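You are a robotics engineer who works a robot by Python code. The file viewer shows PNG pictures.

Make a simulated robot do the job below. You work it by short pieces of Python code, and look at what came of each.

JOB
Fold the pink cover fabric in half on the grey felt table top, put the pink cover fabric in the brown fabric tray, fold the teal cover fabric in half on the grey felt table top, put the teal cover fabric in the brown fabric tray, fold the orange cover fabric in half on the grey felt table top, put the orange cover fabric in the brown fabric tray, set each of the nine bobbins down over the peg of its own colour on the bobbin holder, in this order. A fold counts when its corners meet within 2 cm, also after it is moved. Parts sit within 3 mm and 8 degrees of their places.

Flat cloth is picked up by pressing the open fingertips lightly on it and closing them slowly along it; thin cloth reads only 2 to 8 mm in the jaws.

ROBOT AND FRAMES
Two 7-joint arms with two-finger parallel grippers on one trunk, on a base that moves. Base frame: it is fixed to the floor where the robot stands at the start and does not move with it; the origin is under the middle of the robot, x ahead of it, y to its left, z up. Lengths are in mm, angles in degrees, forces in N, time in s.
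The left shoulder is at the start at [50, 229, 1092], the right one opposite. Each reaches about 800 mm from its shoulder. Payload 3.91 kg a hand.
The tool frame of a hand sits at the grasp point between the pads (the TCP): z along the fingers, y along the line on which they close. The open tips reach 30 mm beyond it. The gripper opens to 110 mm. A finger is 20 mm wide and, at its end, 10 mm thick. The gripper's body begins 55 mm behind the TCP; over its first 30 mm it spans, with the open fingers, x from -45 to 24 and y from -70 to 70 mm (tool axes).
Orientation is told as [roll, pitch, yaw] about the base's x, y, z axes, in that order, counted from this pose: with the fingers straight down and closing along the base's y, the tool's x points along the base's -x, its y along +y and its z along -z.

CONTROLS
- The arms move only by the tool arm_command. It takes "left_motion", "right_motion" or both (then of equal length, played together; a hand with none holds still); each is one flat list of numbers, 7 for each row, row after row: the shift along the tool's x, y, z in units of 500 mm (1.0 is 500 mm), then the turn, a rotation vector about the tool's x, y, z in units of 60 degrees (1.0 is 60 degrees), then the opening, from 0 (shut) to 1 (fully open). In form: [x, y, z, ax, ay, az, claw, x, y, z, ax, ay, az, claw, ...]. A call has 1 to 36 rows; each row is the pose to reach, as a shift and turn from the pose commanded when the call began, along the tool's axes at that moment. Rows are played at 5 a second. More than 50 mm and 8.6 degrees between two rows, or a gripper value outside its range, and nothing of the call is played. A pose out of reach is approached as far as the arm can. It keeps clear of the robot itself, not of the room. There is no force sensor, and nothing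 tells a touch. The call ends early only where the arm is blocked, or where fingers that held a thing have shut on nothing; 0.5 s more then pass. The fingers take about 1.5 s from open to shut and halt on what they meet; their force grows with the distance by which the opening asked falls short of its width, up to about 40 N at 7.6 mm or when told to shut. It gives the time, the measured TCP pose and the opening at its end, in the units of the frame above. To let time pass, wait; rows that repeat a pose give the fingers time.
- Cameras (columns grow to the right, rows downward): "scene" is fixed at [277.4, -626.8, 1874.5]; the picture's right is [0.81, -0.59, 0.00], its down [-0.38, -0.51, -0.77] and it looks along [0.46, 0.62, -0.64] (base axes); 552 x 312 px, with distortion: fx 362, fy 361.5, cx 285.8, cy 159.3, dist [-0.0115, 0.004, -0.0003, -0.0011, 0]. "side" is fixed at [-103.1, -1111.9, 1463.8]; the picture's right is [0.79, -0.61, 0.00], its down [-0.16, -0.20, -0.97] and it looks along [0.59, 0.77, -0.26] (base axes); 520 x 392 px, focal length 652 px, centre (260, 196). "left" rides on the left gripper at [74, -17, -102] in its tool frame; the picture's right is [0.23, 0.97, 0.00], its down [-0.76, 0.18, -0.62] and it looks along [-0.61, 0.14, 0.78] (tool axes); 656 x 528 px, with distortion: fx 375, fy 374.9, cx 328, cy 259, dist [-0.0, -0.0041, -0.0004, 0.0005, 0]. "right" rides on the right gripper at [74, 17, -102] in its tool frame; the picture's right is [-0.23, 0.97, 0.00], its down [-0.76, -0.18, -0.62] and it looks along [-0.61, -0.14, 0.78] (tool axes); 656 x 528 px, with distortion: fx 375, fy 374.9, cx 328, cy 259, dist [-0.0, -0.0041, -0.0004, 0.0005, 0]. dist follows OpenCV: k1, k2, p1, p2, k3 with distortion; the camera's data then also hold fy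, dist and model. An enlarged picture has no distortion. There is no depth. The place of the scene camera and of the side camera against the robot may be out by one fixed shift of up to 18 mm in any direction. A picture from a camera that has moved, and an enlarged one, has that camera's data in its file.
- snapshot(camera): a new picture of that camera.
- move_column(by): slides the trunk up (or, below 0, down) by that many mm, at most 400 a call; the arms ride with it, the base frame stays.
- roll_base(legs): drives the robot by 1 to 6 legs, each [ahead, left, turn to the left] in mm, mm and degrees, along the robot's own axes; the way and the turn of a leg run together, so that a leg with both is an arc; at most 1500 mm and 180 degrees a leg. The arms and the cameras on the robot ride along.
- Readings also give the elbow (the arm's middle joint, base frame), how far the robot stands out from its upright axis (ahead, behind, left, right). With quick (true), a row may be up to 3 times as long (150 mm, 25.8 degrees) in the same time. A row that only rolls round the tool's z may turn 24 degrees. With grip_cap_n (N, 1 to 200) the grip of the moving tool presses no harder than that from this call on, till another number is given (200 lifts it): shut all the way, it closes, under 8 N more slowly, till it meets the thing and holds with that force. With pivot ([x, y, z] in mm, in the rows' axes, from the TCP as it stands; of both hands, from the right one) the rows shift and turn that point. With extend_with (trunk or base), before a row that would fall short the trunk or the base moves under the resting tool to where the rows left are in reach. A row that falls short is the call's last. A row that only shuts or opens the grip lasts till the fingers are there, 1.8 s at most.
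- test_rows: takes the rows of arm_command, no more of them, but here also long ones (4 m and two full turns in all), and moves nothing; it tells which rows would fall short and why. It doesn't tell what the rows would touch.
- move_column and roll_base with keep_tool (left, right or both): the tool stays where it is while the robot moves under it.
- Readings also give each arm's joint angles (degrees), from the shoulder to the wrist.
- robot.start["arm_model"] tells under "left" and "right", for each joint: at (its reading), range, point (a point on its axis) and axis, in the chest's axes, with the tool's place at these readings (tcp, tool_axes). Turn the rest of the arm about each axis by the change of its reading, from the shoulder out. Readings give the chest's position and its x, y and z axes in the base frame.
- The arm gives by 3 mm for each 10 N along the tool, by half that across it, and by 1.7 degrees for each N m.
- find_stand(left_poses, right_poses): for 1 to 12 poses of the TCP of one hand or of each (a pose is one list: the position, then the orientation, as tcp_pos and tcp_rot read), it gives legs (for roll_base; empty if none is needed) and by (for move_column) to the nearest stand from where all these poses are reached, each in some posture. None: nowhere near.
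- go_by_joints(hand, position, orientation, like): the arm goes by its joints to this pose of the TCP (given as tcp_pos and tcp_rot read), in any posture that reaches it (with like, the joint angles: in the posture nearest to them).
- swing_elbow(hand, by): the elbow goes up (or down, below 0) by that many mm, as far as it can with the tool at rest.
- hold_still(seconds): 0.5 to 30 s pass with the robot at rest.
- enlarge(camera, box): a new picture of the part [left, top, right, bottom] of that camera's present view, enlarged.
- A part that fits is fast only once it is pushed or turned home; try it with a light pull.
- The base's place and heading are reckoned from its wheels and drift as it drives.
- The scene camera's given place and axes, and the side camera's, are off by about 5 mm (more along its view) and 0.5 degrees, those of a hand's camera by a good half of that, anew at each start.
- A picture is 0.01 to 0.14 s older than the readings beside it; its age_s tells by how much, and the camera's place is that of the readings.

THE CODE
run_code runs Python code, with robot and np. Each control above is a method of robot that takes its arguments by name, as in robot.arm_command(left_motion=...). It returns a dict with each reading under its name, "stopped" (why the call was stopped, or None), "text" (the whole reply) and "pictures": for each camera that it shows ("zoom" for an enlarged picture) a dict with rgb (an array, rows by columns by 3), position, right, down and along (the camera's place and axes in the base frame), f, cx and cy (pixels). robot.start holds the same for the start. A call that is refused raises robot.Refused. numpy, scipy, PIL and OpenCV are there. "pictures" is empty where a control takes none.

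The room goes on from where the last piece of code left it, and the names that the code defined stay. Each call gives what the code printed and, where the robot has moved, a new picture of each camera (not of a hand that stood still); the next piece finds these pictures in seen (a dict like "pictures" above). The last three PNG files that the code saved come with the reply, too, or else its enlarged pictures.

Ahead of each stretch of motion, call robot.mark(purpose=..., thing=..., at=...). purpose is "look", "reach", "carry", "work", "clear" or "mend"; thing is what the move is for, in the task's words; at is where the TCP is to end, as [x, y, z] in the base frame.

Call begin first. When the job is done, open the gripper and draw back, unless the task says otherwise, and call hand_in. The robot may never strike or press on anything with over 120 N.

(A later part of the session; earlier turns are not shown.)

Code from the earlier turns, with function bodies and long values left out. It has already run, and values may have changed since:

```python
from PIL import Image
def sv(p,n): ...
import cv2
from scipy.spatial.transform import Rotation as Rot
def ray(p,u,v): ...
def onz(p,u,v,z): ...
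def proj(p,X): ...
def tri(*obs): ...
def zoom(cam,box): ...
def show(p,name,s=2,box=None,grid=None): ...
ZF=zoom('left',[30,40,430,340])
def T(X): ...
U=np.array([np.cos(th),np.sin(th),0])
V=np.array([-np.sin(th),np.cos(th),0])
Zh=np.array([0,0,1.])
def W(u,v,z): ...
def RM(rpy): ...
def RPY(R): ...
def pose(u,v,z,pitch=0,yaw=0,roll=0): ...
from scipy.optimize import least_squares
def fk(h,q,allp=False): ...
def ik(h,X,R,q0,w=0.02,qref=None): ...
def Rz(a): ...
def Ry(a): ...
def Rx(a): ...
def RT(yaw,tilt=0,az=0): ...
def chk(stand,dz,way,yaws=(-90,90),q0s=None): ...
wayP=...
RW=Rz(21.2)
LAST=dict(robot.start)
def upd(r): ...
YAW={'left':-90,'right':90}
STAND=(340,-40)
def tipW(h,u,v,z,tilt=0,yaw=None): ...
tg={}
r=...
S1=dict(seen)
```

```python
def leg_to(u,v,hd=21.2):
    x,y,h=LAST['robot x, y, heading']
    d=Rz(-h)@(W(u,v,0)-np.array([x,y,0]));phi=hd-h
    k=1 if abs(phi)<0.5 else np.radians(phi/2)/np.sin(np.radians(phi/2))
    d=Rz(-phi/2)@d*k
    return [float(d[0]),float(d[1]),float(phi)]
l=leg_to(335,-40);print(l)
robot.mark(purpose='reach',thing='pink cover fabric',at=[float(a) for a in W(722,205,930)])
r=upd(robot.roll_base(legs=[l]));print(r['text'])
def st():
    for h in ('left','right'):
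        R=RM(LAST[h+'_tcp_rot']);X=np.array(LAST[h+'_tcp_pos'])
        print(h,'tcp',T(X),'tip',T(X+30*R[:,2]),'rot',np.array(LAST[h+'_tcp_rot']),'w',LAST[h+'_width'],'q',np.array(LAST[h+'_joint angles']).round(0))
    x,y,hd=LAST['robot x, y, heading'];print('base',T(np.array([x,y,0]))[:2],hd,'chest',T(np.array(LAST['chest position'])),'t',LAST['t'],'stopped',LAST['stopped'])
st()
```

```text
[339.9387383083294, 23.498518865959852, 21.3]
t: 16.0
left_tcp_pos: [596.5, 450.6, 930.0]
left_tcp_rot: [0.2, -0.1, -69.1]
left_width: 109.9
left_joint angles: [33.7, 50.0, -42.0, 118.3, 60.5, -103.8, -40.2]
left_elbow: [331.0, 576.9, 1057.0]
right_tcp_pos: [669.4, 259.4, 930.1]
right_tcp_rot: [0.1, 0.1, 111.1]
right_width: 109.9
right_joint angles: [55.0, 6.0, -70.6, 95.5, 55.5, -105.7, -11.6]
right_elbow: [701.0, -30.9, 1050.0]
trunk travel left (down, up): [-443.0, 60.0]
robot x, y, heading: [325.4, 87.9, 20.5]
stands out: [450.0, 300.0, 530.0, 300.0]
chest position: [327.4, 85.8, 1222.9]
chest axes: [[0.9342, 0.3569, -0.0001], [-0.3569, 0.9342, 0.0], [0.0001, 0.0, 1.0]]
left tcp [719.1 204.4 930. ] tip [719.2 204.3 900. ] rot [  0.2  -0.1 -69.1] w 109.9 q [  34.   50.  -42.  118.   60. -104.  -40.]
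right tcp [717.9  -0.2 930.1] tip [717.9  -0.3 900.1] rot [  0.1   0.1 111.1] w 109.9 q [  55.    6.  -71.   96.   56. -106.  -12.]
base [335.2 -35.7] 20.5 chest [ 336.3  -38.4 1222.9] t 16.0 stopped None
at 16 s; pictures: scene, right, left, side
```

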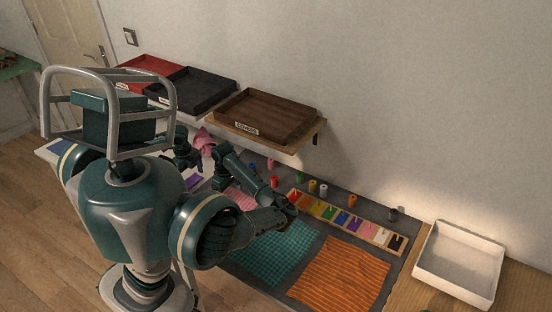

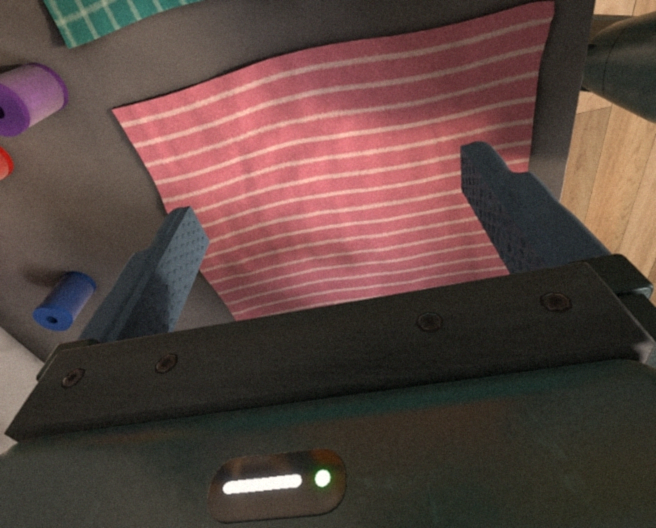

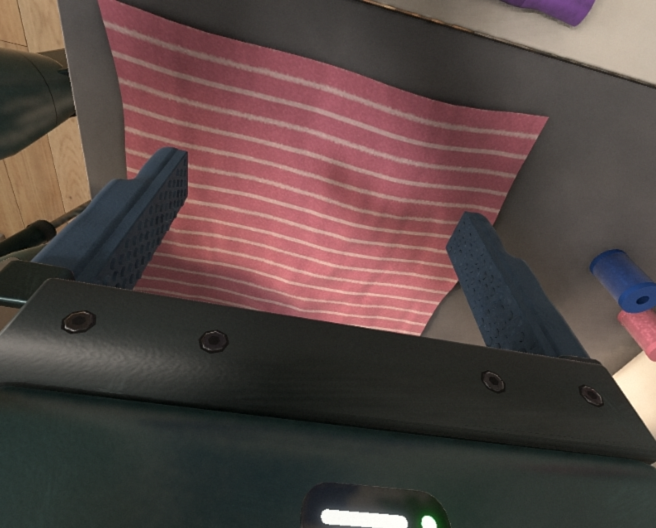

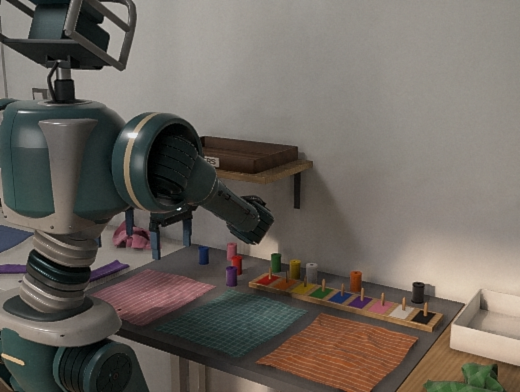

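```python
S2=dict(seen)
L,Rr=S2['left'],S2['right']
for z in (755,760,765):
    print(z,'farL',T(onz(L,549,117,z)),'L-near edge top',T(onz(L,98,0,z)),T(onz(L,122,100,z)),'farR',T(onz(Rr,111,109,z)),'nearR',T(onz(Rr,553,1,z)))
print('farL',tri((L,549,117),(ZF,592,342)),'farR',tri((Rr,111,109),(ZF,395,363)))
print('blue top',tri((L,643,301),(Rr,52,320)), T(tri((L,643,301),(Rr,52,320))[0]))
for p in [(120,2),(200,28),(280,52),(360,70),(440,100),(500,110)]: print(T(onz(L,*p,758)))
for p in [(180,90),(250,63),(330,43),(400,33),(480,14)]: print(T(onz(Rr,*p,758)))
print('table edge',T(onz(L,62,20,757)),T(onz(L,90,195,757)),T(onz(Rr,594,5,757)),T(onz(Rr,563,195,757)))
Za=zoom('left',[250,20,570,280]);Zb=zoom('right',[90,0,410,260])
```

```text
755 farL [879.3 227.3 755. ] L-near edge top [570.  229.5 755. ] [577.9 171.4 755. ] farR [871.9 -29.7 755. ] nearR [571.7 -24.5 755. ]
760 farL [876.1 228.2 760. ] L-near edge top [572.3 230.4 760. ] [580.1 173.3 760. ] farR [868.9 -30.5 760. ] nearR [574.1 -25.4 760. ]
765 farL [872.9 229.1 765. ] L-near edge top [574.7 231.3 765. ] [582.3 175.2 765. ] farR [865.8 -31.3 765. ] nearR [576.4 -26.3 765. ]
farL (array([749.6, 530.8, 742.4]), [3.0, 3.0]) farR (array([821. , 285.7, 767.3]), [3.8, 3.8])
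blue top (array([898.9, 474.7, 802.9]), [5.4, 5.4]) [1009.8  117.5  802.9]
[584.3 231.9 758. ]
[631.8 228.6 758. ]
[682.7 226.4 758. ]
[736.3 227.5 758. ]
[796.1 221.4 758. ]
[840.5 224.5 758. ]
[816.5 -30.4 758. ]
[763.7 -35.1 758. ]
[709.6 -34.2 758. ]
[665.3 -29.4 758. ]
[616.2 -28.2 758. ]
table edge [547.4 214.1 757. ] [544.5  87.5 757. ] [547.9 -17.  757. ] [547.  117.7 757. ]
at 16 s; pictures: 046_zoom.png, 047_zoom.png
```

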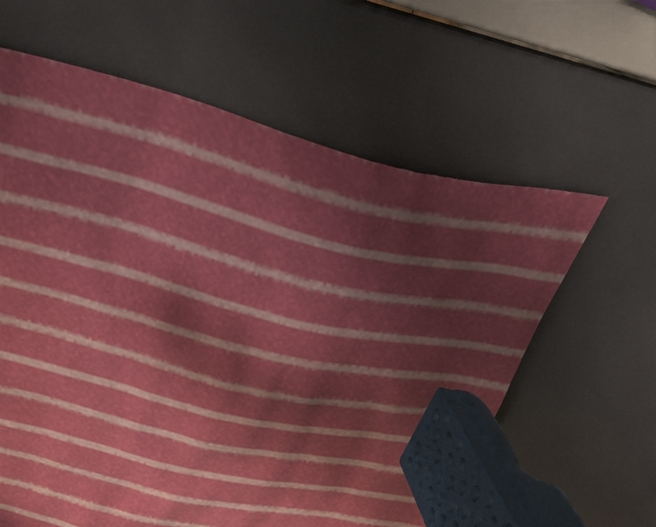

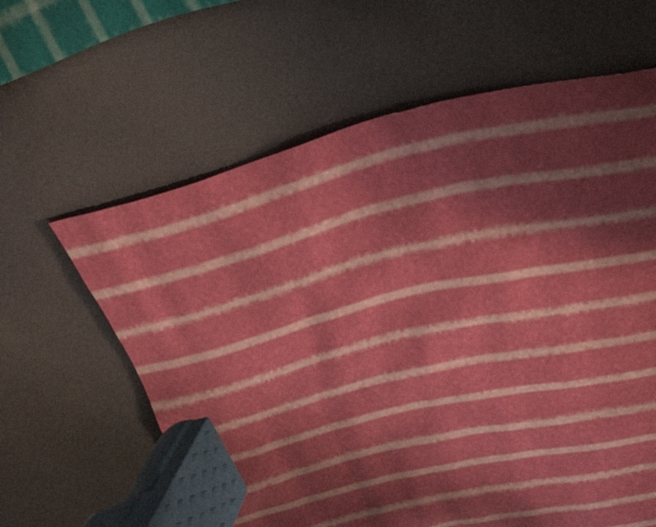

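```python
def toolcam(p,h,rd=None):
    rd=rd or LAST
    R=RM(rd[h+'_tcp_rot']);X=np.array(rd[h+'_tcp_pos'])
    q=dict(p);q['position']=R.T@(p['position']-X)
    for k in('right','down','along'): q[k]=R.T@p[k]
    return q
CT={h:toolcam(S2[h],h) for h in('left','right')}
for h in CT:
    c=CT[h];print(h,c['position'],c['right']*1000,c['down']*1000,c['along']*1000)
    for y in(-55,55):
        print([proj(c,[x,y,30]) for x in(10,-10)],[proj(c,[x,y+np.sign(y)*10,30]) for x in(10,)])
Fa=zoom('left',[120,125,230,215]);Fb=zoom('left',[420,190,530,280])
Fc=zoom('right',[130,185,240,275]);Fd=zoom('right',[430,120,540,210])
def mark_img(p,Xs,col=(0,255,0)):
    im=p['rgb'].copy()
    for X in Xs:
        u,v=proj(p,X);cv2.drawMarker(im,(int(round(u)),int(round(v))),col,cv2.MARKER_CROSS,9,1)
    return im
ims=[]
for p,h in((Fa,'left'),(Fb,'left'),(Fc,'right'),(Fd,'right')):
    c=toolcam(p,h);ims.append(mark_img(c,[[x,y,30] for x in(-10,10) for y in(-65,-55,55,65)]))
print([i.shape for i in ims])
Image.fromarray(np.vstack([np.hstack(ims[:2]),np.hstack(ims[2:])])).save('f.png')
```

```text
left [  74.3  -17.1 -102.4] [226.4 974.1   0.2] [-762.4  177.4 -622.4] [-606.2  140.7  782.8]
[array([187.7, 149.4]), array([187.7, 196.6])] [array([159.4, 143.4])]
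[array([465. , 208.4]), array([444.6, 246.8])] [array([487.4, 213.2])]
right [  74.7   16.  -102.2] [-228.2  973.6   -0.9] [-760.9 -179.  -623.8] [-607.5 -141.7  781.6]
[array([194.4, 208.5]), array([214.6, 246.8])] [array([172. , 213.3])]
[array([472.1, 148.8]), array([471.8, 196.1])] [array([500.5, 142.7])]
[(527, 656, 3), (527, 656, 3), (527, 656, 3), (527, 656, 3)]
at 16 s; pictures: f.png
```

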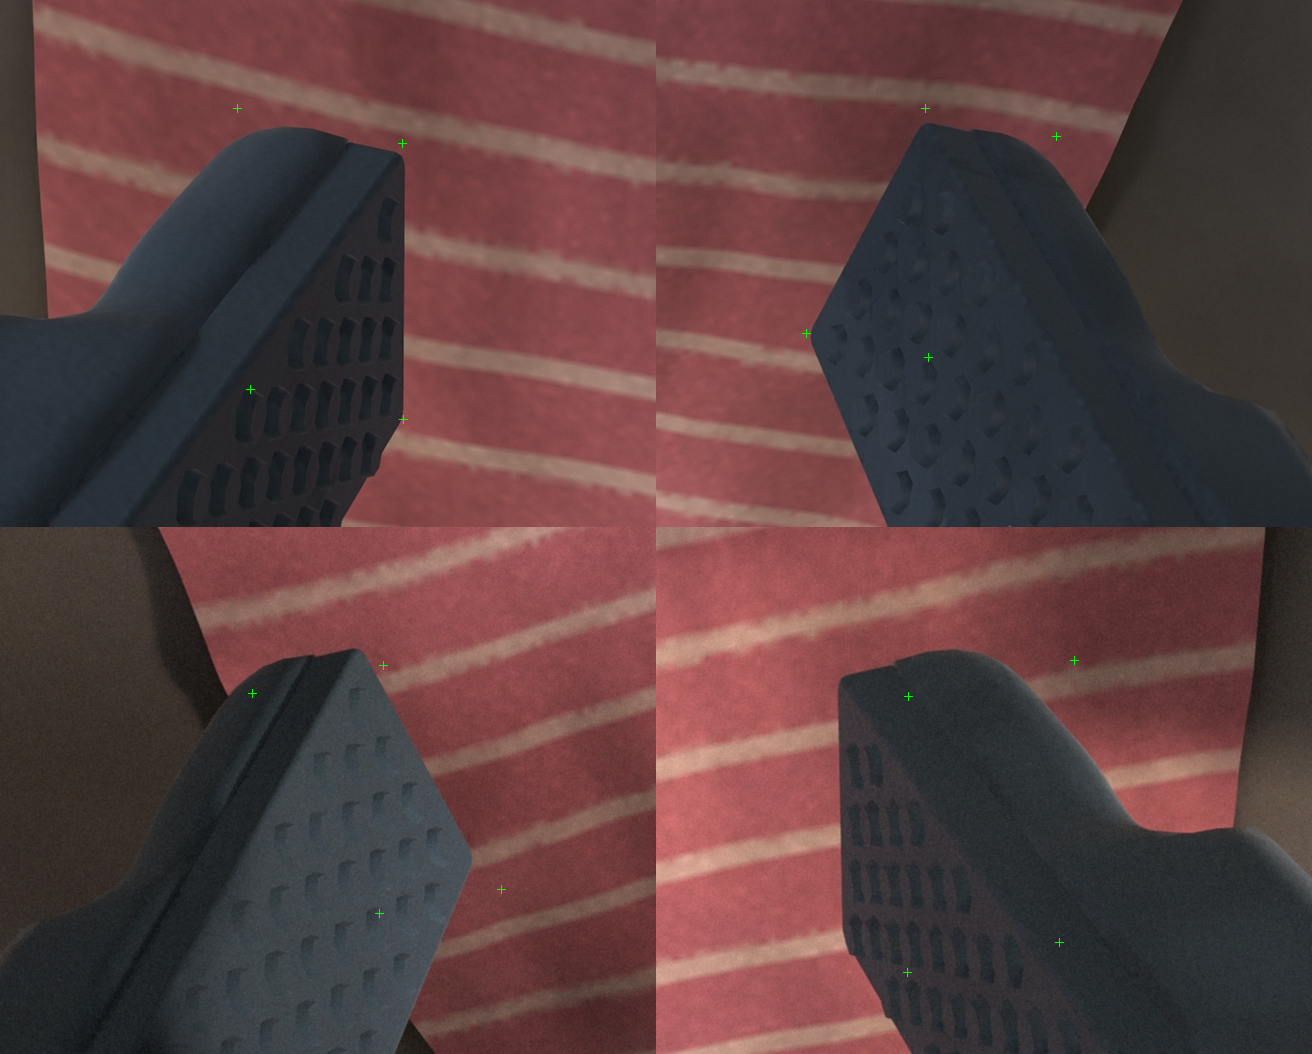

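```python
def nominal(h):
    s=1 if h=='left' else -1
    pos=np.array([74.3,-16.8*s,-102.2])
    r=np.array([0.2272*s,0.9738,0]);a=np.array([-0.6068,0.1414*s,0.7822])
    r/=np.linalg.norm(r);a=a-r*(a@r);a/=np.linalg.norm(a);d=np.cross(a,r)
    return pos,np.array([r,d,a]).T
OBS={'left':[(Fa,404,154,[10,-55,30]),(Fa,404,420,[-10,-55,30]),(Fb,269,121,[10,55,30]),(Fb,154,334,[-10,55,30])],
'right':[(Fc,360,120,[10,-55,30]),(Fc,473,331,[-10,-55,30]),(Fd,182,150,[10,55,30]),(Fd,187,411,[-10,55,30])]}
MOUNT={}
for h in OBS:
    p0,M0=nominal(h)
    def f(x):
        M=Rot.from_rotvec(np.radians(x[3:6])).as_matrix()@M0;res=[]
        for p,u,v,X in OBS[h]:
            X=np.array(X,float);X[0]*=0.97
            c=M.T@(X-p0-x[:3]);res+=[(p['cx']+p['f']*c[0]/c[2]-u)/3,(p['cy']+p['f']*c[1]/c[2]-v)/3]
        return np.r_[res,x[:3]/2.5,x[3:]/0.25]
    s=least_squares(f,np.zeros(6));print(h,s.x.round(2).tolist(),s.fun[:8]*3)
    MOUNT[h]=(p0+s.x[:3],Rot.from_rotvec(np.radians(s.x[3:6])).as_matrix()@M0)
def fix(p,h):
    """re-place a hand picture with the calibrated mount"""
    if p.get('fixed'): return p
    p0,M0=nominal(h);Mw=np.array([p['right'],p['down'],p['along']]).T
    Rt=Mw@M0.T;Xt=p['position']-Rt@p0
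    p1,M1=MOUNT[h];M=Rt@M1
    q=dict(p);q.update(position=Xt+Rt@p1,right=M[:,0],down=M[:,1],along=M[:,2],fixed=True,Rt=Rt,Xt=Xt);return q
def hz(h,box): return fix(zoom(h,box),h)
L=fix(S2['left'],'left');Rr=fix(S2['right'],'right')
print(L['Xt'],Rr['Xt'])
for z in (755,760,765):
    print(z,'farL',T(onz(L,549,117,z)),'nearL',T(onz(L,98,0,z)),'farR',T(onz(Rr,111,109,z)),'nearR',T(onz(Rr,553,1,z)))
X,e=tri((L,643,301),(Rr,52,320));print('blue top',T(X),e)
print('table edge',T(onz(L,62,20,757)),T(onz(L,90,195,757)),T(onz(Rr,594,5,757)),T(onz(Rr,563,195,757)))
```

```text
left [0.36, -0.62, 0.28, 0.03, -0.03, -0.03] [ 0.3 -0.4  0.1  0.7  0.4 -2.3 -0.9  2.1]
right [0.01, 2.11, -4.19, -0.17, -0.1, 0.22] [-1.1 -2.4  0.9  1.1  0.3 -0.6  0.1  2.2]
[596.1 450.5 930.1] [670.3 259.4 930.2]
755 farL [878.3 227.6 755. ] nearL [569.3 229.7 755. ] farR [871.5 -29.3 755. ] nearR [566.8 -22.6 755. ]
760 farL [875.1 228.6 760. ] nearL [571.7 230.6 760. ] farR [868.4 -30.1 760. ] nearR [569.1 -23.5 760. ]
765 farL [872.  229.5 765. ] nearL [574.1 231.5 765. ] farR [865.4 -30.9 765. ] nearR [571.5 -24.5 765. ]
blue top [1009.3  118.1  803.8] [4.2, 4.2]
table edge [546.8 214.3 757. ] [543.9  87.7 757. ] [542.5 -14.9 757. ] [542.  122.3 757. ]
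at 16 s; pictures: none, as the robot has not moved
```

```python
from scipy.interpolate import CubicSpline, PchipInterpolator
from scipy.spatial.transform import Slerp
CMD={}
def meas(h): return np.array(LAST[h+'_tcp_pos'],float),RM(LAST[h+'_tcp_rot'])
def sync(hs=('left','right')):
    for h in hs:
        X,R=meas(h);CMD[h]=[X,R,CMD[h][2] if h in CMD else 110.]
sync()
def rows_of(h,seq):
    X0,R0_,_=CMD[h];out=[]
    for X,R,w in seq:
        out+=list(R0_.T@(X-X0)/500)+list(np.degrees(Rot.from_matrix(R0_.T@R).as_rotvec())/60)+[min(1,max(0,w/110))]
    return [float(a) for a in out]
def play(seqs,test=False,**kw):
    n=len(next(iter(seqs.values())))
    if test:
        idx=sorted(set(np.linspace(0,n-1,min(n,36)).round().astype(int)))
        r=robot.test_rows(**{h+'_motion':rows_of(h,[s[i] for i in idx]) for h,s in seqs.items()});print(r['text']);return r
    for i in range(0,n,36):
        r=upd(robot.arm_command(**{h+'_motion':rows_of(h,s[i:i+36]) for h,s in seqs.items()},**kw))
        if r['stopped']:
            print('STOPPED',r['text']);
            for h,s in seqs.items(): CMD[h][2]=s[min(i+35,n-1)][2]
            sync(list(seqs));return r
        for h,s in seqs.items(): CMD[h]=list(s[min(i+35,n-1)])
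    return r
def plan(ways,speed=180,rot=32,acc=500,vend=0,start=None,slow=None):
    """ways: hand -> list of (tcp,R,width); one smooth path through all of them. slow: per-segment speed caps"""
    hs=list(ways);K={h:[tuple((start or CMD)[h])]+list(ways[h]) for h in hs};m=len(K[hs[0]])
    seg=[max(max(np.linalg.norm(K[h][i+1][0]-K[h][i][0]),np.degrees(Rot.from_matrix(K[h][i][1].T@K[h][i+1][1]).magnitude())*2,abs(K[h][i+1][2]-K[h][i][2])*0.3,1) for h in hs) for i in range(m-1)]
    s=np.r_[0,np.cumsum(seg)];ss=np.linspace(0,s[-1],600);D={}
    for h in hs:
        P=PchipInterpolator(s,np.array([k[0] for k in K[h]]))
        Rb=K[h][m//2][1]
        rv=PchipInterpolator(s,np.array([Rot.from_matrix(Rb.T@k[1]).as_rotvec() for k in K[h]]))
        D[h]=(P,rv,Rb,np.array([k[2] for k in K[h]],float))
    dl=np.max([np.linalg.norm(np.diff(D[h][0](ss),axis=0),axis=1) for h in hs],axis=0)
    da=np.max([np.degrees(np.linalg.norm(np.diff(D[h][1](ss),axis=0),axis=1)) for h in hs],axis=0)
    dw=np.max([np.abs(np.diff(np.interp(ss,s,D[h][3]))) for h in hs],axis=0)
    dl=np.maximum(np.maximum(dl,da*speed/rot),1e-4)
    v=np.full(len(dl),float(speed))
    if slow is not None:
        si=np.clip(np.searchsorted(s,(ss[1:]+ss[:-1])/2)-1,0,m-2);v=np.minimum(v,np.array(slow,float)[si])
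    v[0]=min(v[0],25);v[-1]=min(v[-1],max(vend,12))
    for i in range(1,len(v)): v[i]=min(v[i],np.sqrt(v[i-1]**2+2*acc*dl[i]))
    for i in range(len(v)-2,-1,-1): v[i]=min(v[i],np.sqrt(v[i+1]**2+2*acc*dl[i]))
    t=np.r_[0,np.cumsum(np.maximum(dl/v,dw/70))];n=max(1,int(np.ceil(t[-1]/0.2)))
    sk=np.interp(np.linspace(0,t[-1],n+1)[1:],t,ss)
    return {h:[(D[h][0](a),D[h][2]@Rot.from_rotvec(D[h][1](a)).as_matrix(),float(np.interp(a,s,D[h][3]))) for a in sk] for h in hs}
def cat(*ps): return {h:sum([p[h] for p in ps],[]) for h in ps[0]}
def endof(p): return {h:p[h][-1] for h in p}
def tp(h,u,v,z,tilt,w,yaw=None):
    X,R=tipW(h,u,v,z,tilt,yaw);return (X,R,w)
def mk(purpose,thing,X): robot.mark(purpose=purpose,thing=thing,at=[float(a) for a in X])
def dev():
    for h in CMD: print(h,'meas-cmd',T(meas(h)[0]-CMD[h][0]),'deg',np.degrees(Rot.from_matrix(meas(h)[1]@CMD[h][1].T).as_rotvec()))
p=plan({'left':[tp('left',723.5,203,776,0,56)],'right':[tp('right',719.5,-4,776,0,56)]},speed=130)
print(len(p['left']))
mk('reach','pink cover fabric',p['left'][-1][0])
play(p);st();dev()
```

```text
6
left tcp [723.8 202.9 805.7] tip [723.7 202.9 775.7] rot [ -0.1   0.  -69. ] w 56.4 q [ 26.  45. -49. 104.  48. -87. -46.]
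right tcp [720.   -4.6 805.5] tip [719.9  -4.6 775.5] rot [  0.1   0.1 111.1] w 56.4 q [ 49.   7. -81.  83.  49. -88. -17.]
base [335.3 -35.8] 20.5 chest [ 336.2  -38.4 1223.8] t 17.6 stopped None
left meas-cmd [ 0.3 -0.1 -0.3] deg [-0.   0.1 -0.2]
right meas-cmd [ 0.5 -0.6 -0.5] deg [-0.1  0.1 -0.1]
at 18 s; pictures: scene, right, left, side
```

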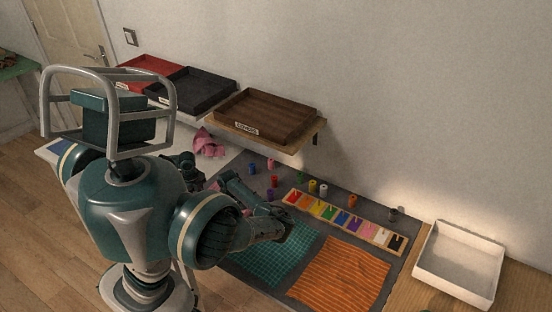

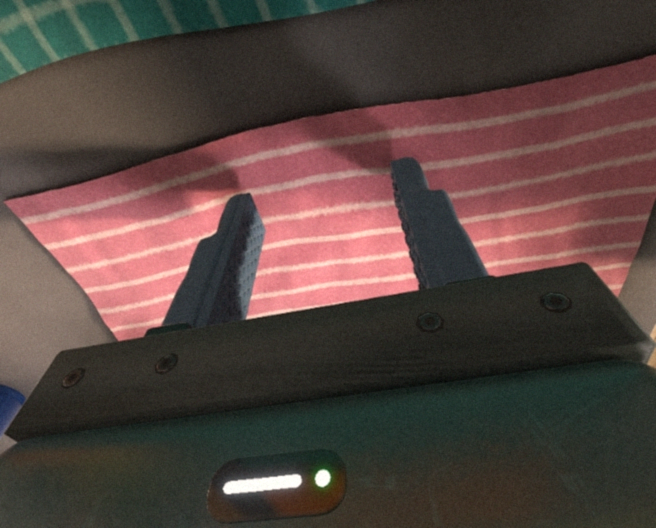

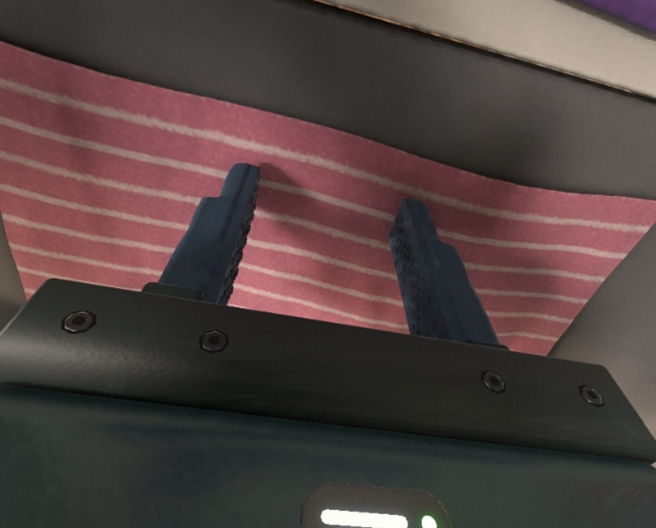

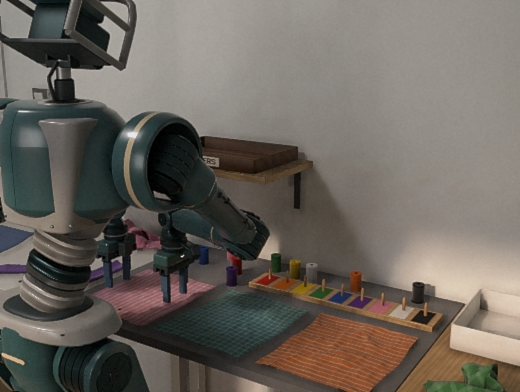

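```python
S3=dict(seen);L3=fix(S3['left'],'left');R3=fix(S3['right'],'right')
for o in [((Rr,111,109),(R3,3.5,201)),((L,538,137),(L3,646,229)),((L,526,157),(L3,623,255)),((Rr,121,125),(R3,21,221))]:
    X,e=tri(*o);print(T(X),e)
def ortho(p,z,box,s=2.0):
    u0,u1,v0,v1=box
    uu,vv=np.meshgrid(np.arange(u1,u0,-1/s),np.arange(v1,v0,-1/s),indexing='ij')
    X=uu[...,None]*U+vv[...,None]*V+z*Zh-p['position']
    zc=X@p['along'];x=(X@p['right'])/zc;y=(X@p['down'])/zc
    if 'dist' in p:
        k1,k2,p1,p2,k3=p['dist'];r2=x*x+y*y;g=1+k1*r2+k2*r2*r2
        x,y=x*g+2*p1*x*y+p2*(r2+2*x*x),y*g+p1*(r2+2*y*y)+2*p2*x*y
    mx=(p['cx']+p['f']*x).astype(np.float32);my=(p['cy']+p.get('fy',p['f'])*y).astype(np.float32)
    mx[zc<=0]=-1
    return cv2.remap(p['rgb'],mx,my,cv2.INTER_CUBIC)
def grid(im,box,s=2.0,step=20):
    u0,u1,v0,v1=box;im=im.copy()
    for u in range(int(np.ceil(u0/step))*step,u1+1,step):
        y=int(round((u1-u)*s));cv2.line(im,(0,y),(8,y),(255,255,0),1);cv2.putText(im,str(u),(10,y+4),0,0.35,(255,255,0),1)
        for v in range(int(np.ceil(v0/step))*step,v1+1,step):
            cv2.circle(im,(int(round((v1-v)*s)),y),1,(255,255,0),-1)
    for v in range(int(np.ceil(v0/step/2))*step*2,v1+1,step*2):
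        cv2.putText(im,str(v),(int((v1-v)*s)-12,12),0,0.35,(255,255,0),1)
    return im
# table seam (left camera): height at which both views agree
for z in (750,755,760,765):
    print(z,[T(onz(L,*p,z))[:2] for p in((380,6),(500,39),(640,80))],[T(onz(L3,*p,z))[:2] for p in((330,3),(500,51),(650,97))])
b=(540,920,-80,290)
Image.fromarray(np.hstack([grid(ortho(L,760,b),b),grid(ortho(L3,760,b),b)])).save('a.png')
Image.fromarray(np.hstack([grid(ortho(Rr,760,b),b),grid(ortho(R3,760,b),b)])).save('b.png')
```

```text
[869.9 -29.  757.2] [0.7, 0.7]
[877.1 213.4 757.8] [0.1, 0.1]
[876.4 197.6 758.6] [0.2, 0.2]
[869.1 -17.5 757.9] [0.3, 0.3]
750 [array([738.7, 264.3]), array([820.9, 264.5]), array([929.1, 263.7])] [array([709. , 266.6]), array([774.2, 266.3]), array([841. , 264.9])]
755 [array([738. , 264.6]), array([818.8, 264.8]), array([925., 264.])] [array([709. , 266.9]), array([772.1, 266.6]), array([836.7, 265.3])]
760 [array([737.3, 264.8]), array([816.7, 265.1]), array([921. , 264.3])] [array([708.9, 267.3]), array([769.9, 267. ]), array([832.4, 265.7])]
765 [array([736.7, 265.1]), array([814.6, 265.3]), array([916.9, 264.5])] [array([708.8, 267.6]), array([767.8, 267.3]), array([828.2, 266.1])]
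at 18 s; pictures: a.png, b.png
```

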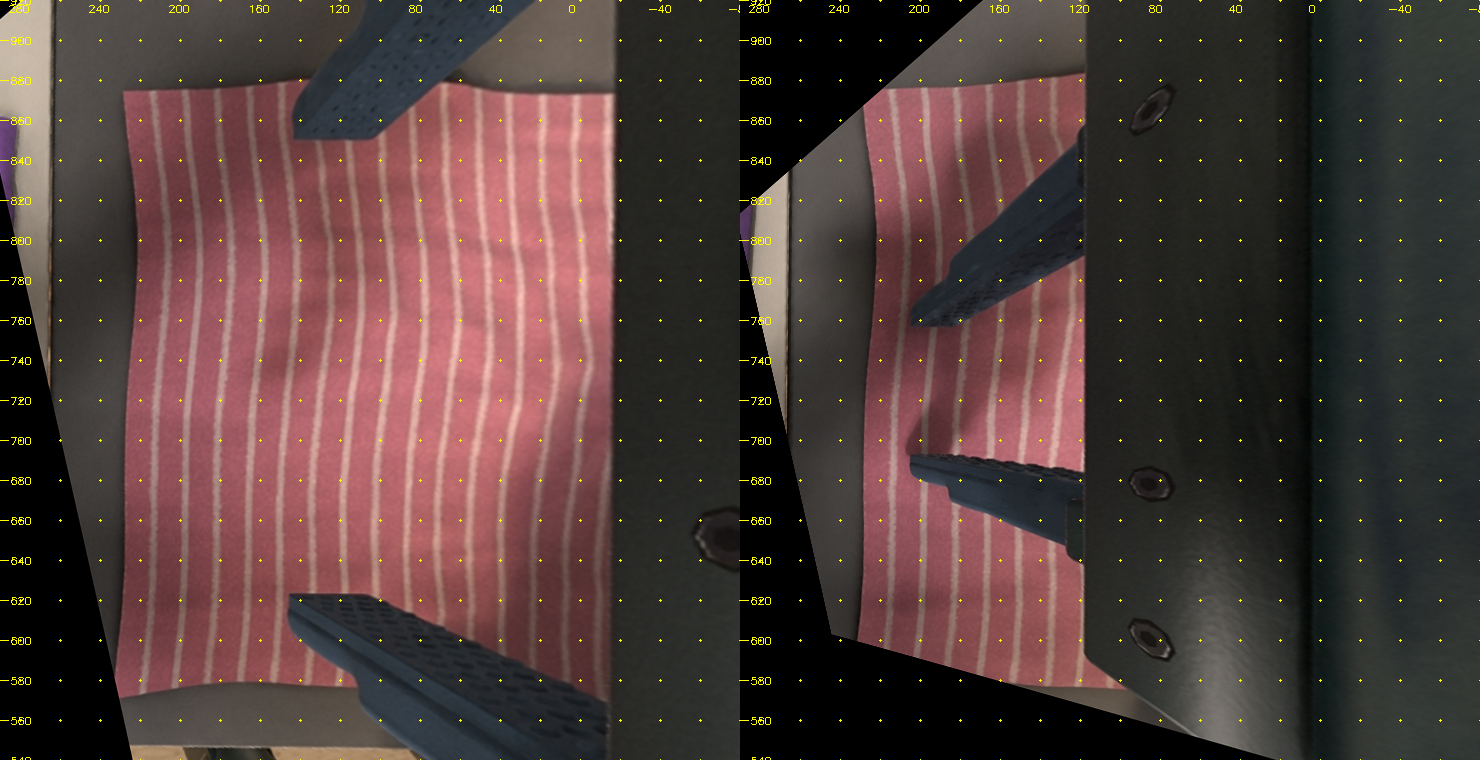

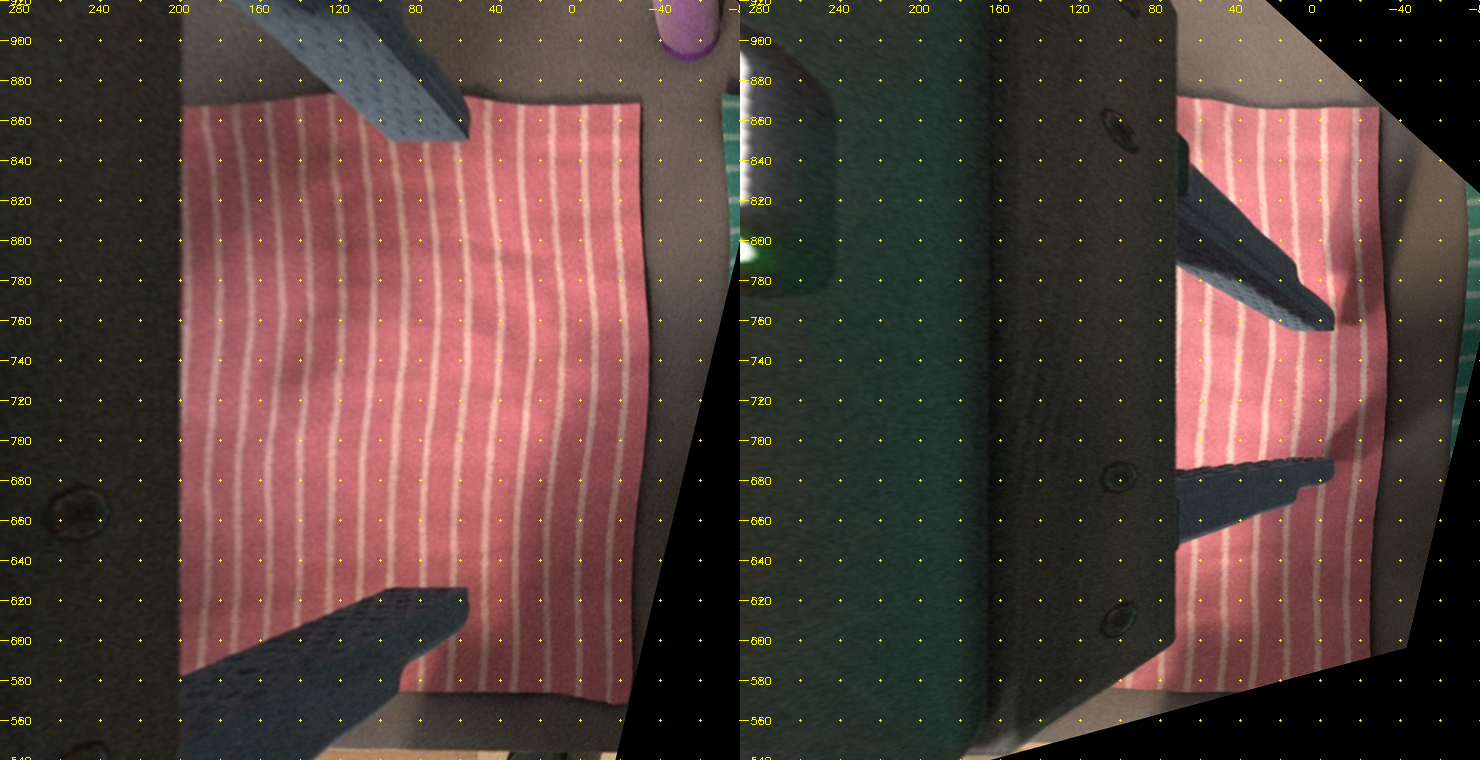

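```python
p=plan({'left':[tp('left',724.5,203,752,0,56)],'right':[tp('right',719.5,-4,752,0,56)]},speed=35)
mk('reach','pink cover fabric',p['left'][-1][0])
play(p);st();dev()
```

```text
left tcp [723.9 202.8 791.8] tip [724.  203.  761.8] rot [  0.1   0.3 -69. ] w 56.2 q [ 25.  44. -50. 101.  47. -85. -47.]
right tcp [719.1  -3.8 788.3] tip [719.   -3.9 758.3] rot [  0.2   0.1 111.1] w 56.4 q [ 47.   6. -82.  80.  48. -85. -18.]
base [335.2 -35.7] 20.5 chest [ 333.4  -39.3 1224.5] t 18.7 stopped None
left meas-cmd [-0.6 -0.2  9.8] deg [ 0.3  0.  -0.2]
right meas-cmd [-0.4  0.2  6.3] deg [-0.2  0.2 -0.1]
at 19 s; pictures: scene, right, left, side
```

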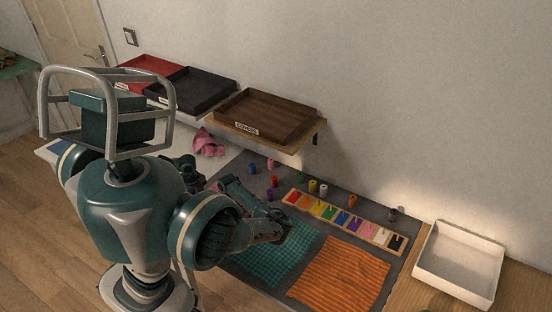

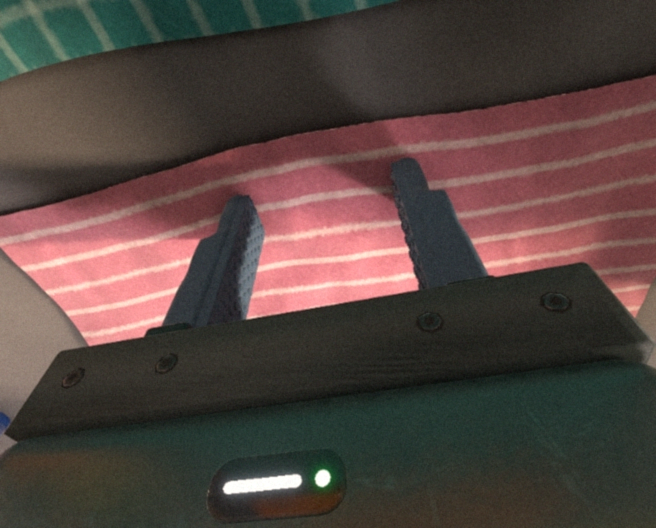

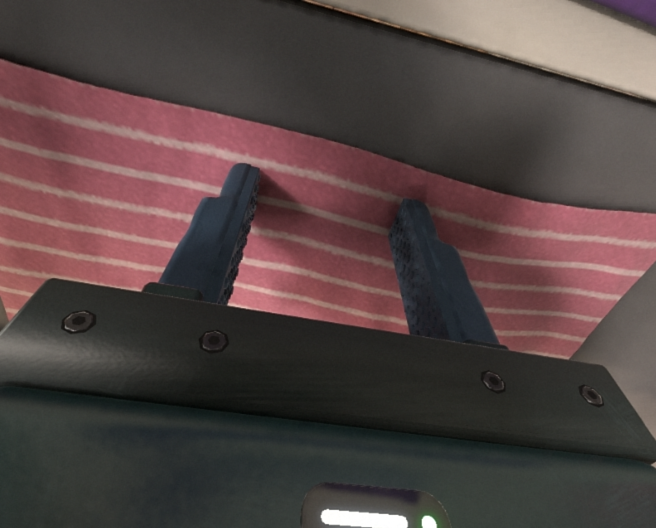

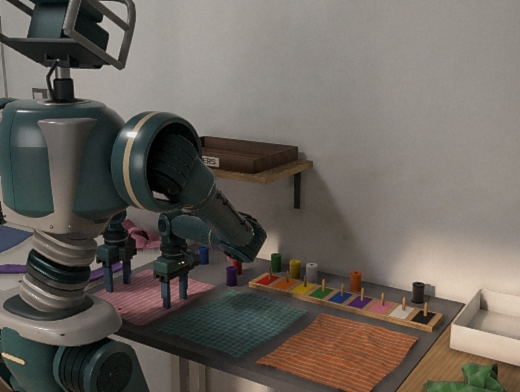

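```python
ZT={'left':762.3,'right':758.7}
def closing(ends,w0,n=10):
    return {h:[(e[0],e[1],float(w)) for w in np.linspace(w0,0,n+1)[1:]]+[(e[0],e[1],0.)] for h,e in ends.items()}
e={'left':tp('left',724.5,203,759.5,0,56),'right':tp('right',719.5,-4,756,0,56)}
p=cat({h:[e[h]] for h in e},closing(e,56))
mk('work','pink cover fabric',e['left'][0])
play(p);st();dev()
```

```text
left tcp [724.2 202.6 791.9] tip [724.3 202.6 761.9] rot [  0.2  -0.1 -68.9] w 0.0 q [ 25.  45. -50. 102.  47. -85. -47.]
right tcp [719.3  -2.6 788.8] tip [719.5  -2.4 758.8] rot [ -0.3  -0.3 111.4] w 6.2 q [ 47.   6. -82.  80.  48. -85. -18.]
base [335.3 -35.8] 20.5 chest [ 335.3  -38.4 1223.8] t 27.9 stopped None
left meas-cmd [-0.3 -0.4  2.4] deg [-0.  -0.2 -0.1]
right meas-cmd [-0.2  1.4  2.8] deg [ 0.4 -0.2  0.2]
at 28 s; pictures: scene, right, left, side
```

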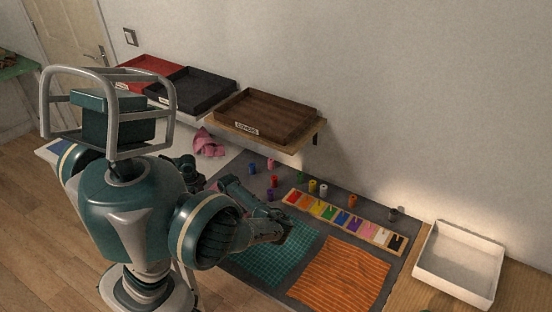

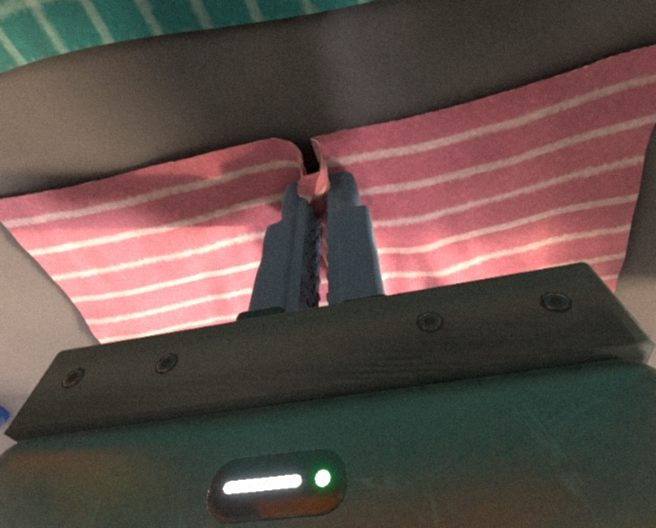

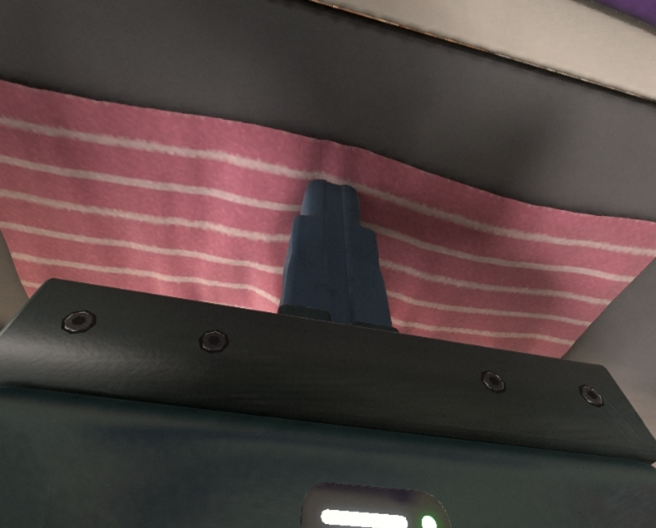

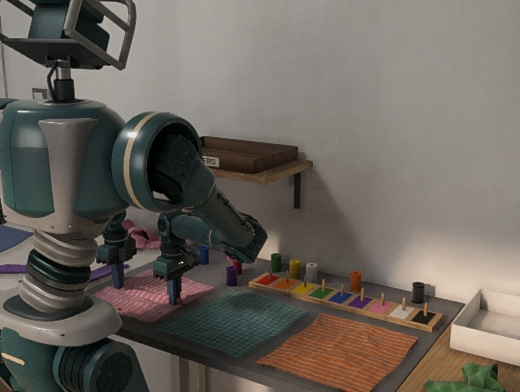

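```python
S4=dict(seen);L4=fix(S4['left'],'left');R4=fix(S4['right'],'right')
Image.fromarray(np.hstack([grid(ortho(L4,761,b),b),grid(ortho(R4,758,b),b)])).save('a.png')
z1=hz('right',[230,100,410,245]);z2=hz('left',[200,100,460,330]);z3=zoom('side',[85,255,225,335])
Image.fromarray(np.hstack([z1['rgb'],z2['rgb']])).save('b.png');show(z3,'c.png',2)
```

```text
at 28 s; pictures: a.png, b.png, c.png
```

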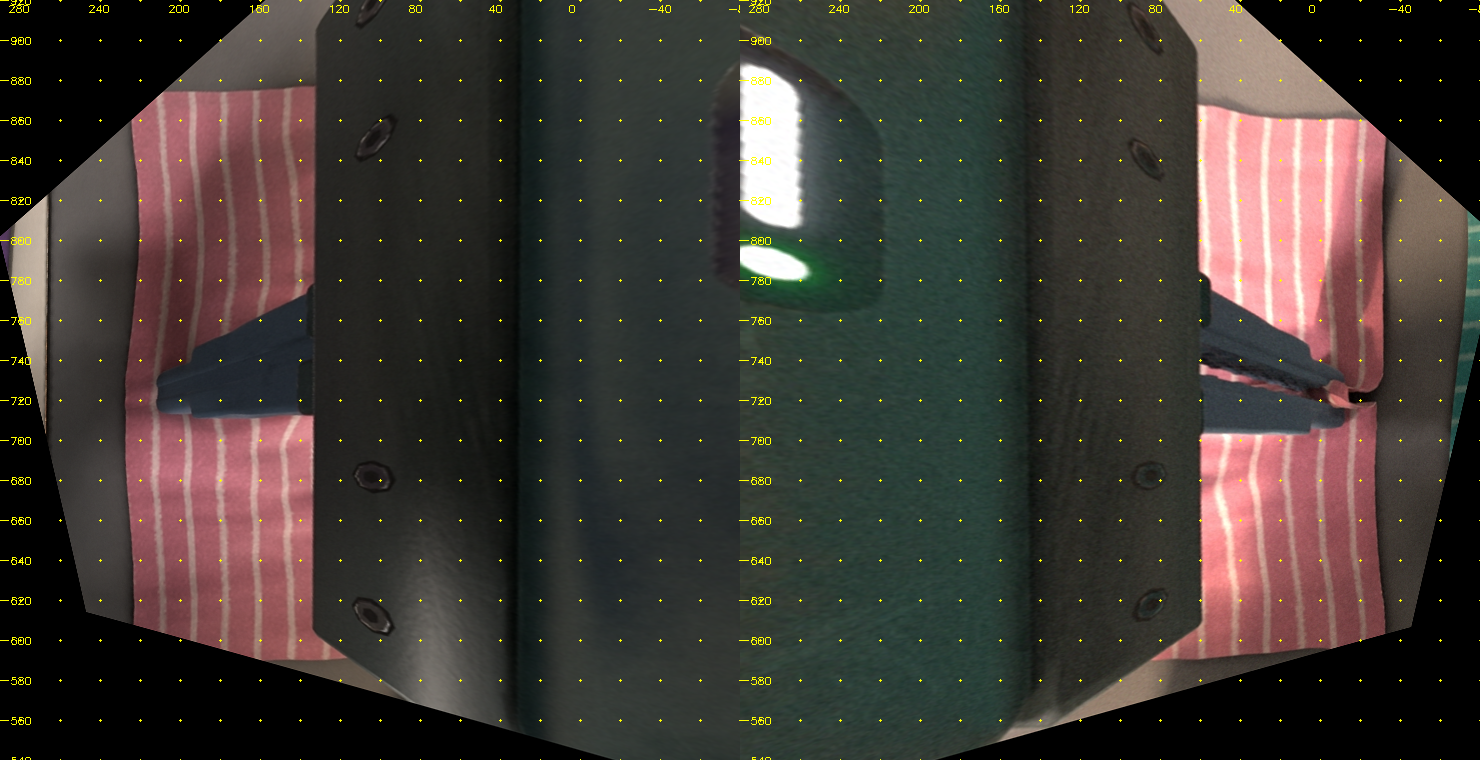

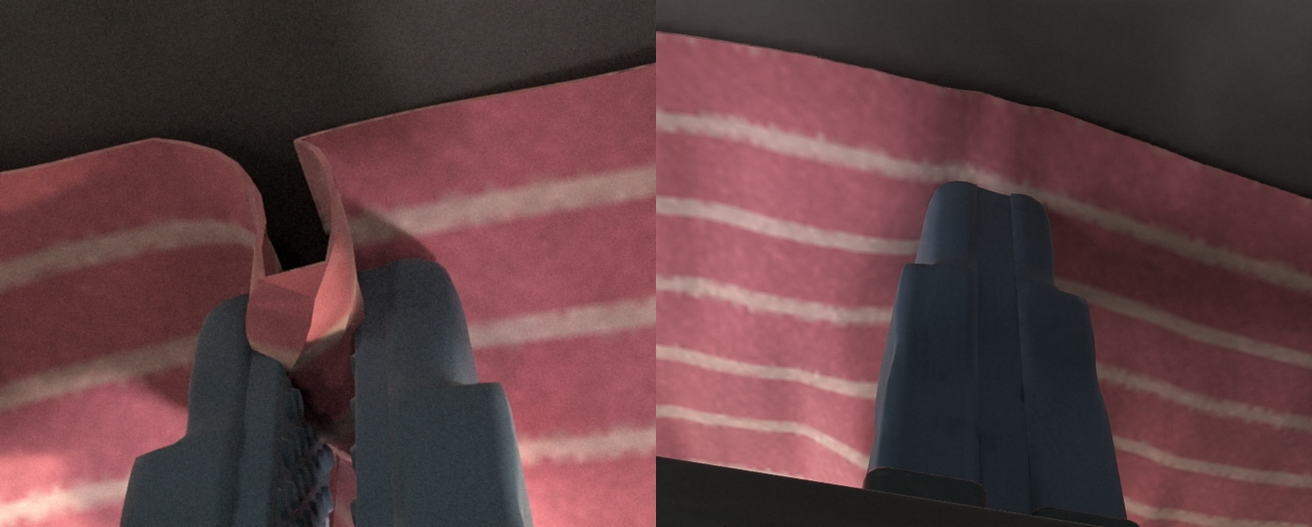

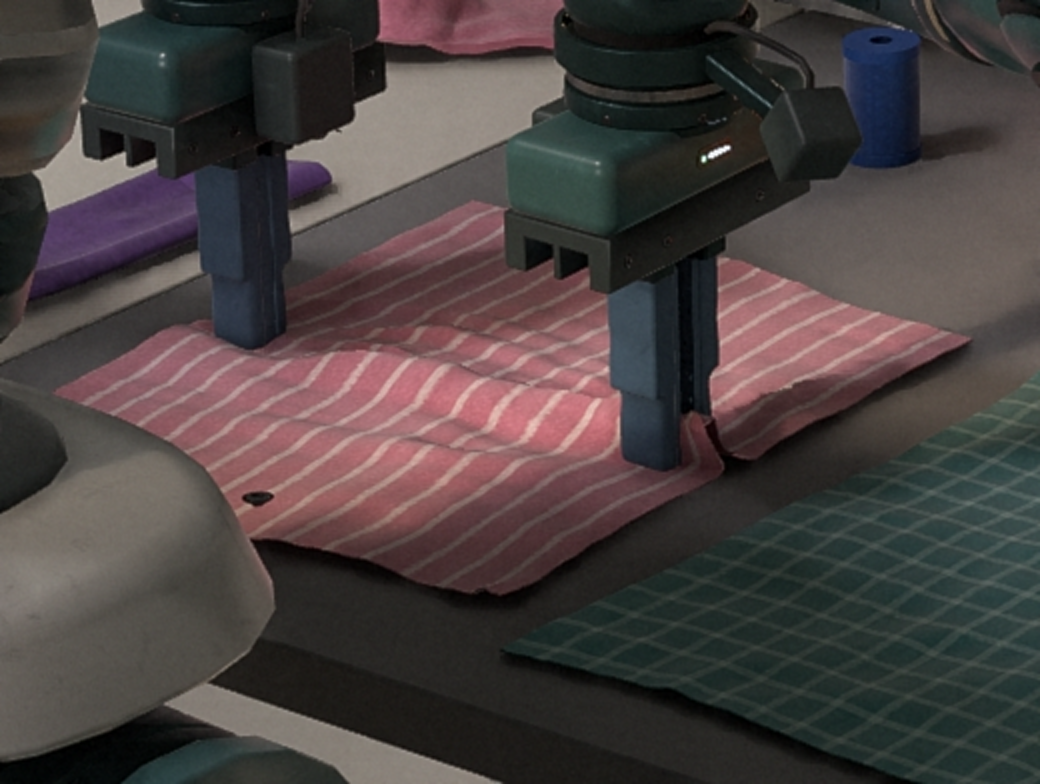

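```python
p=plan({'left':[tp('left',724.5,203,772,0,5),tp('left',724.5,200,788,0,64)],'right':[tp('right',719.5,-4,764,0,0),tp('right',719.5,-4,776,0,0)]},speed=40)
print(len(p['left']))
mk('mend','pink cover fabric',p['left'][-1][0])
play(p);st();dev()
def look(z=760,b=(540,920,-80,290),name='a.png'):
    Lp=fix(robot.snapshot(camera='left')['pictures']['left'],'left');Rp=fix(robot.snapshot(camera='right')['pictures']['right'],'right')
    Image.fromarray(np.hstack([grid(ortho(Lp,z+2,b),b),grid(ortho(Rp,z-1,b),b)])).save(name);return Lp,Rp
L5,R5=look();show(zoom('side',[85,255,225,335]),'c.png',2)
```

```text
6
left tcp [724.5 200.2 818.3] tip [724.7 200.2 788.3] rot [  0.2  -0.1 -68.9] w 63.7 q [ 26.  46. -49. 106.  49. -89. -45.]
right tcp [719.8  -3.9 806.6] tip [719.7  -3.9 776.6] rot [  0.2   0.  111.3] w 1.9 q [ 48.   7. -81.  83.  49. -88. -17.]
base [335.3 -35.8] 20.5 chest [ 336.   -38.4 1223.7] t 29.5 stopped None
left meas-cmd [0.  0.2 0.3] deg [-0.  -0.2 -0.1]
right meas-cmd [0.3 0.1 0.6] deg [-0.1  0.2  0.1]
at 30 s; pictures: scene, right, left, side, a.png, c.png
```

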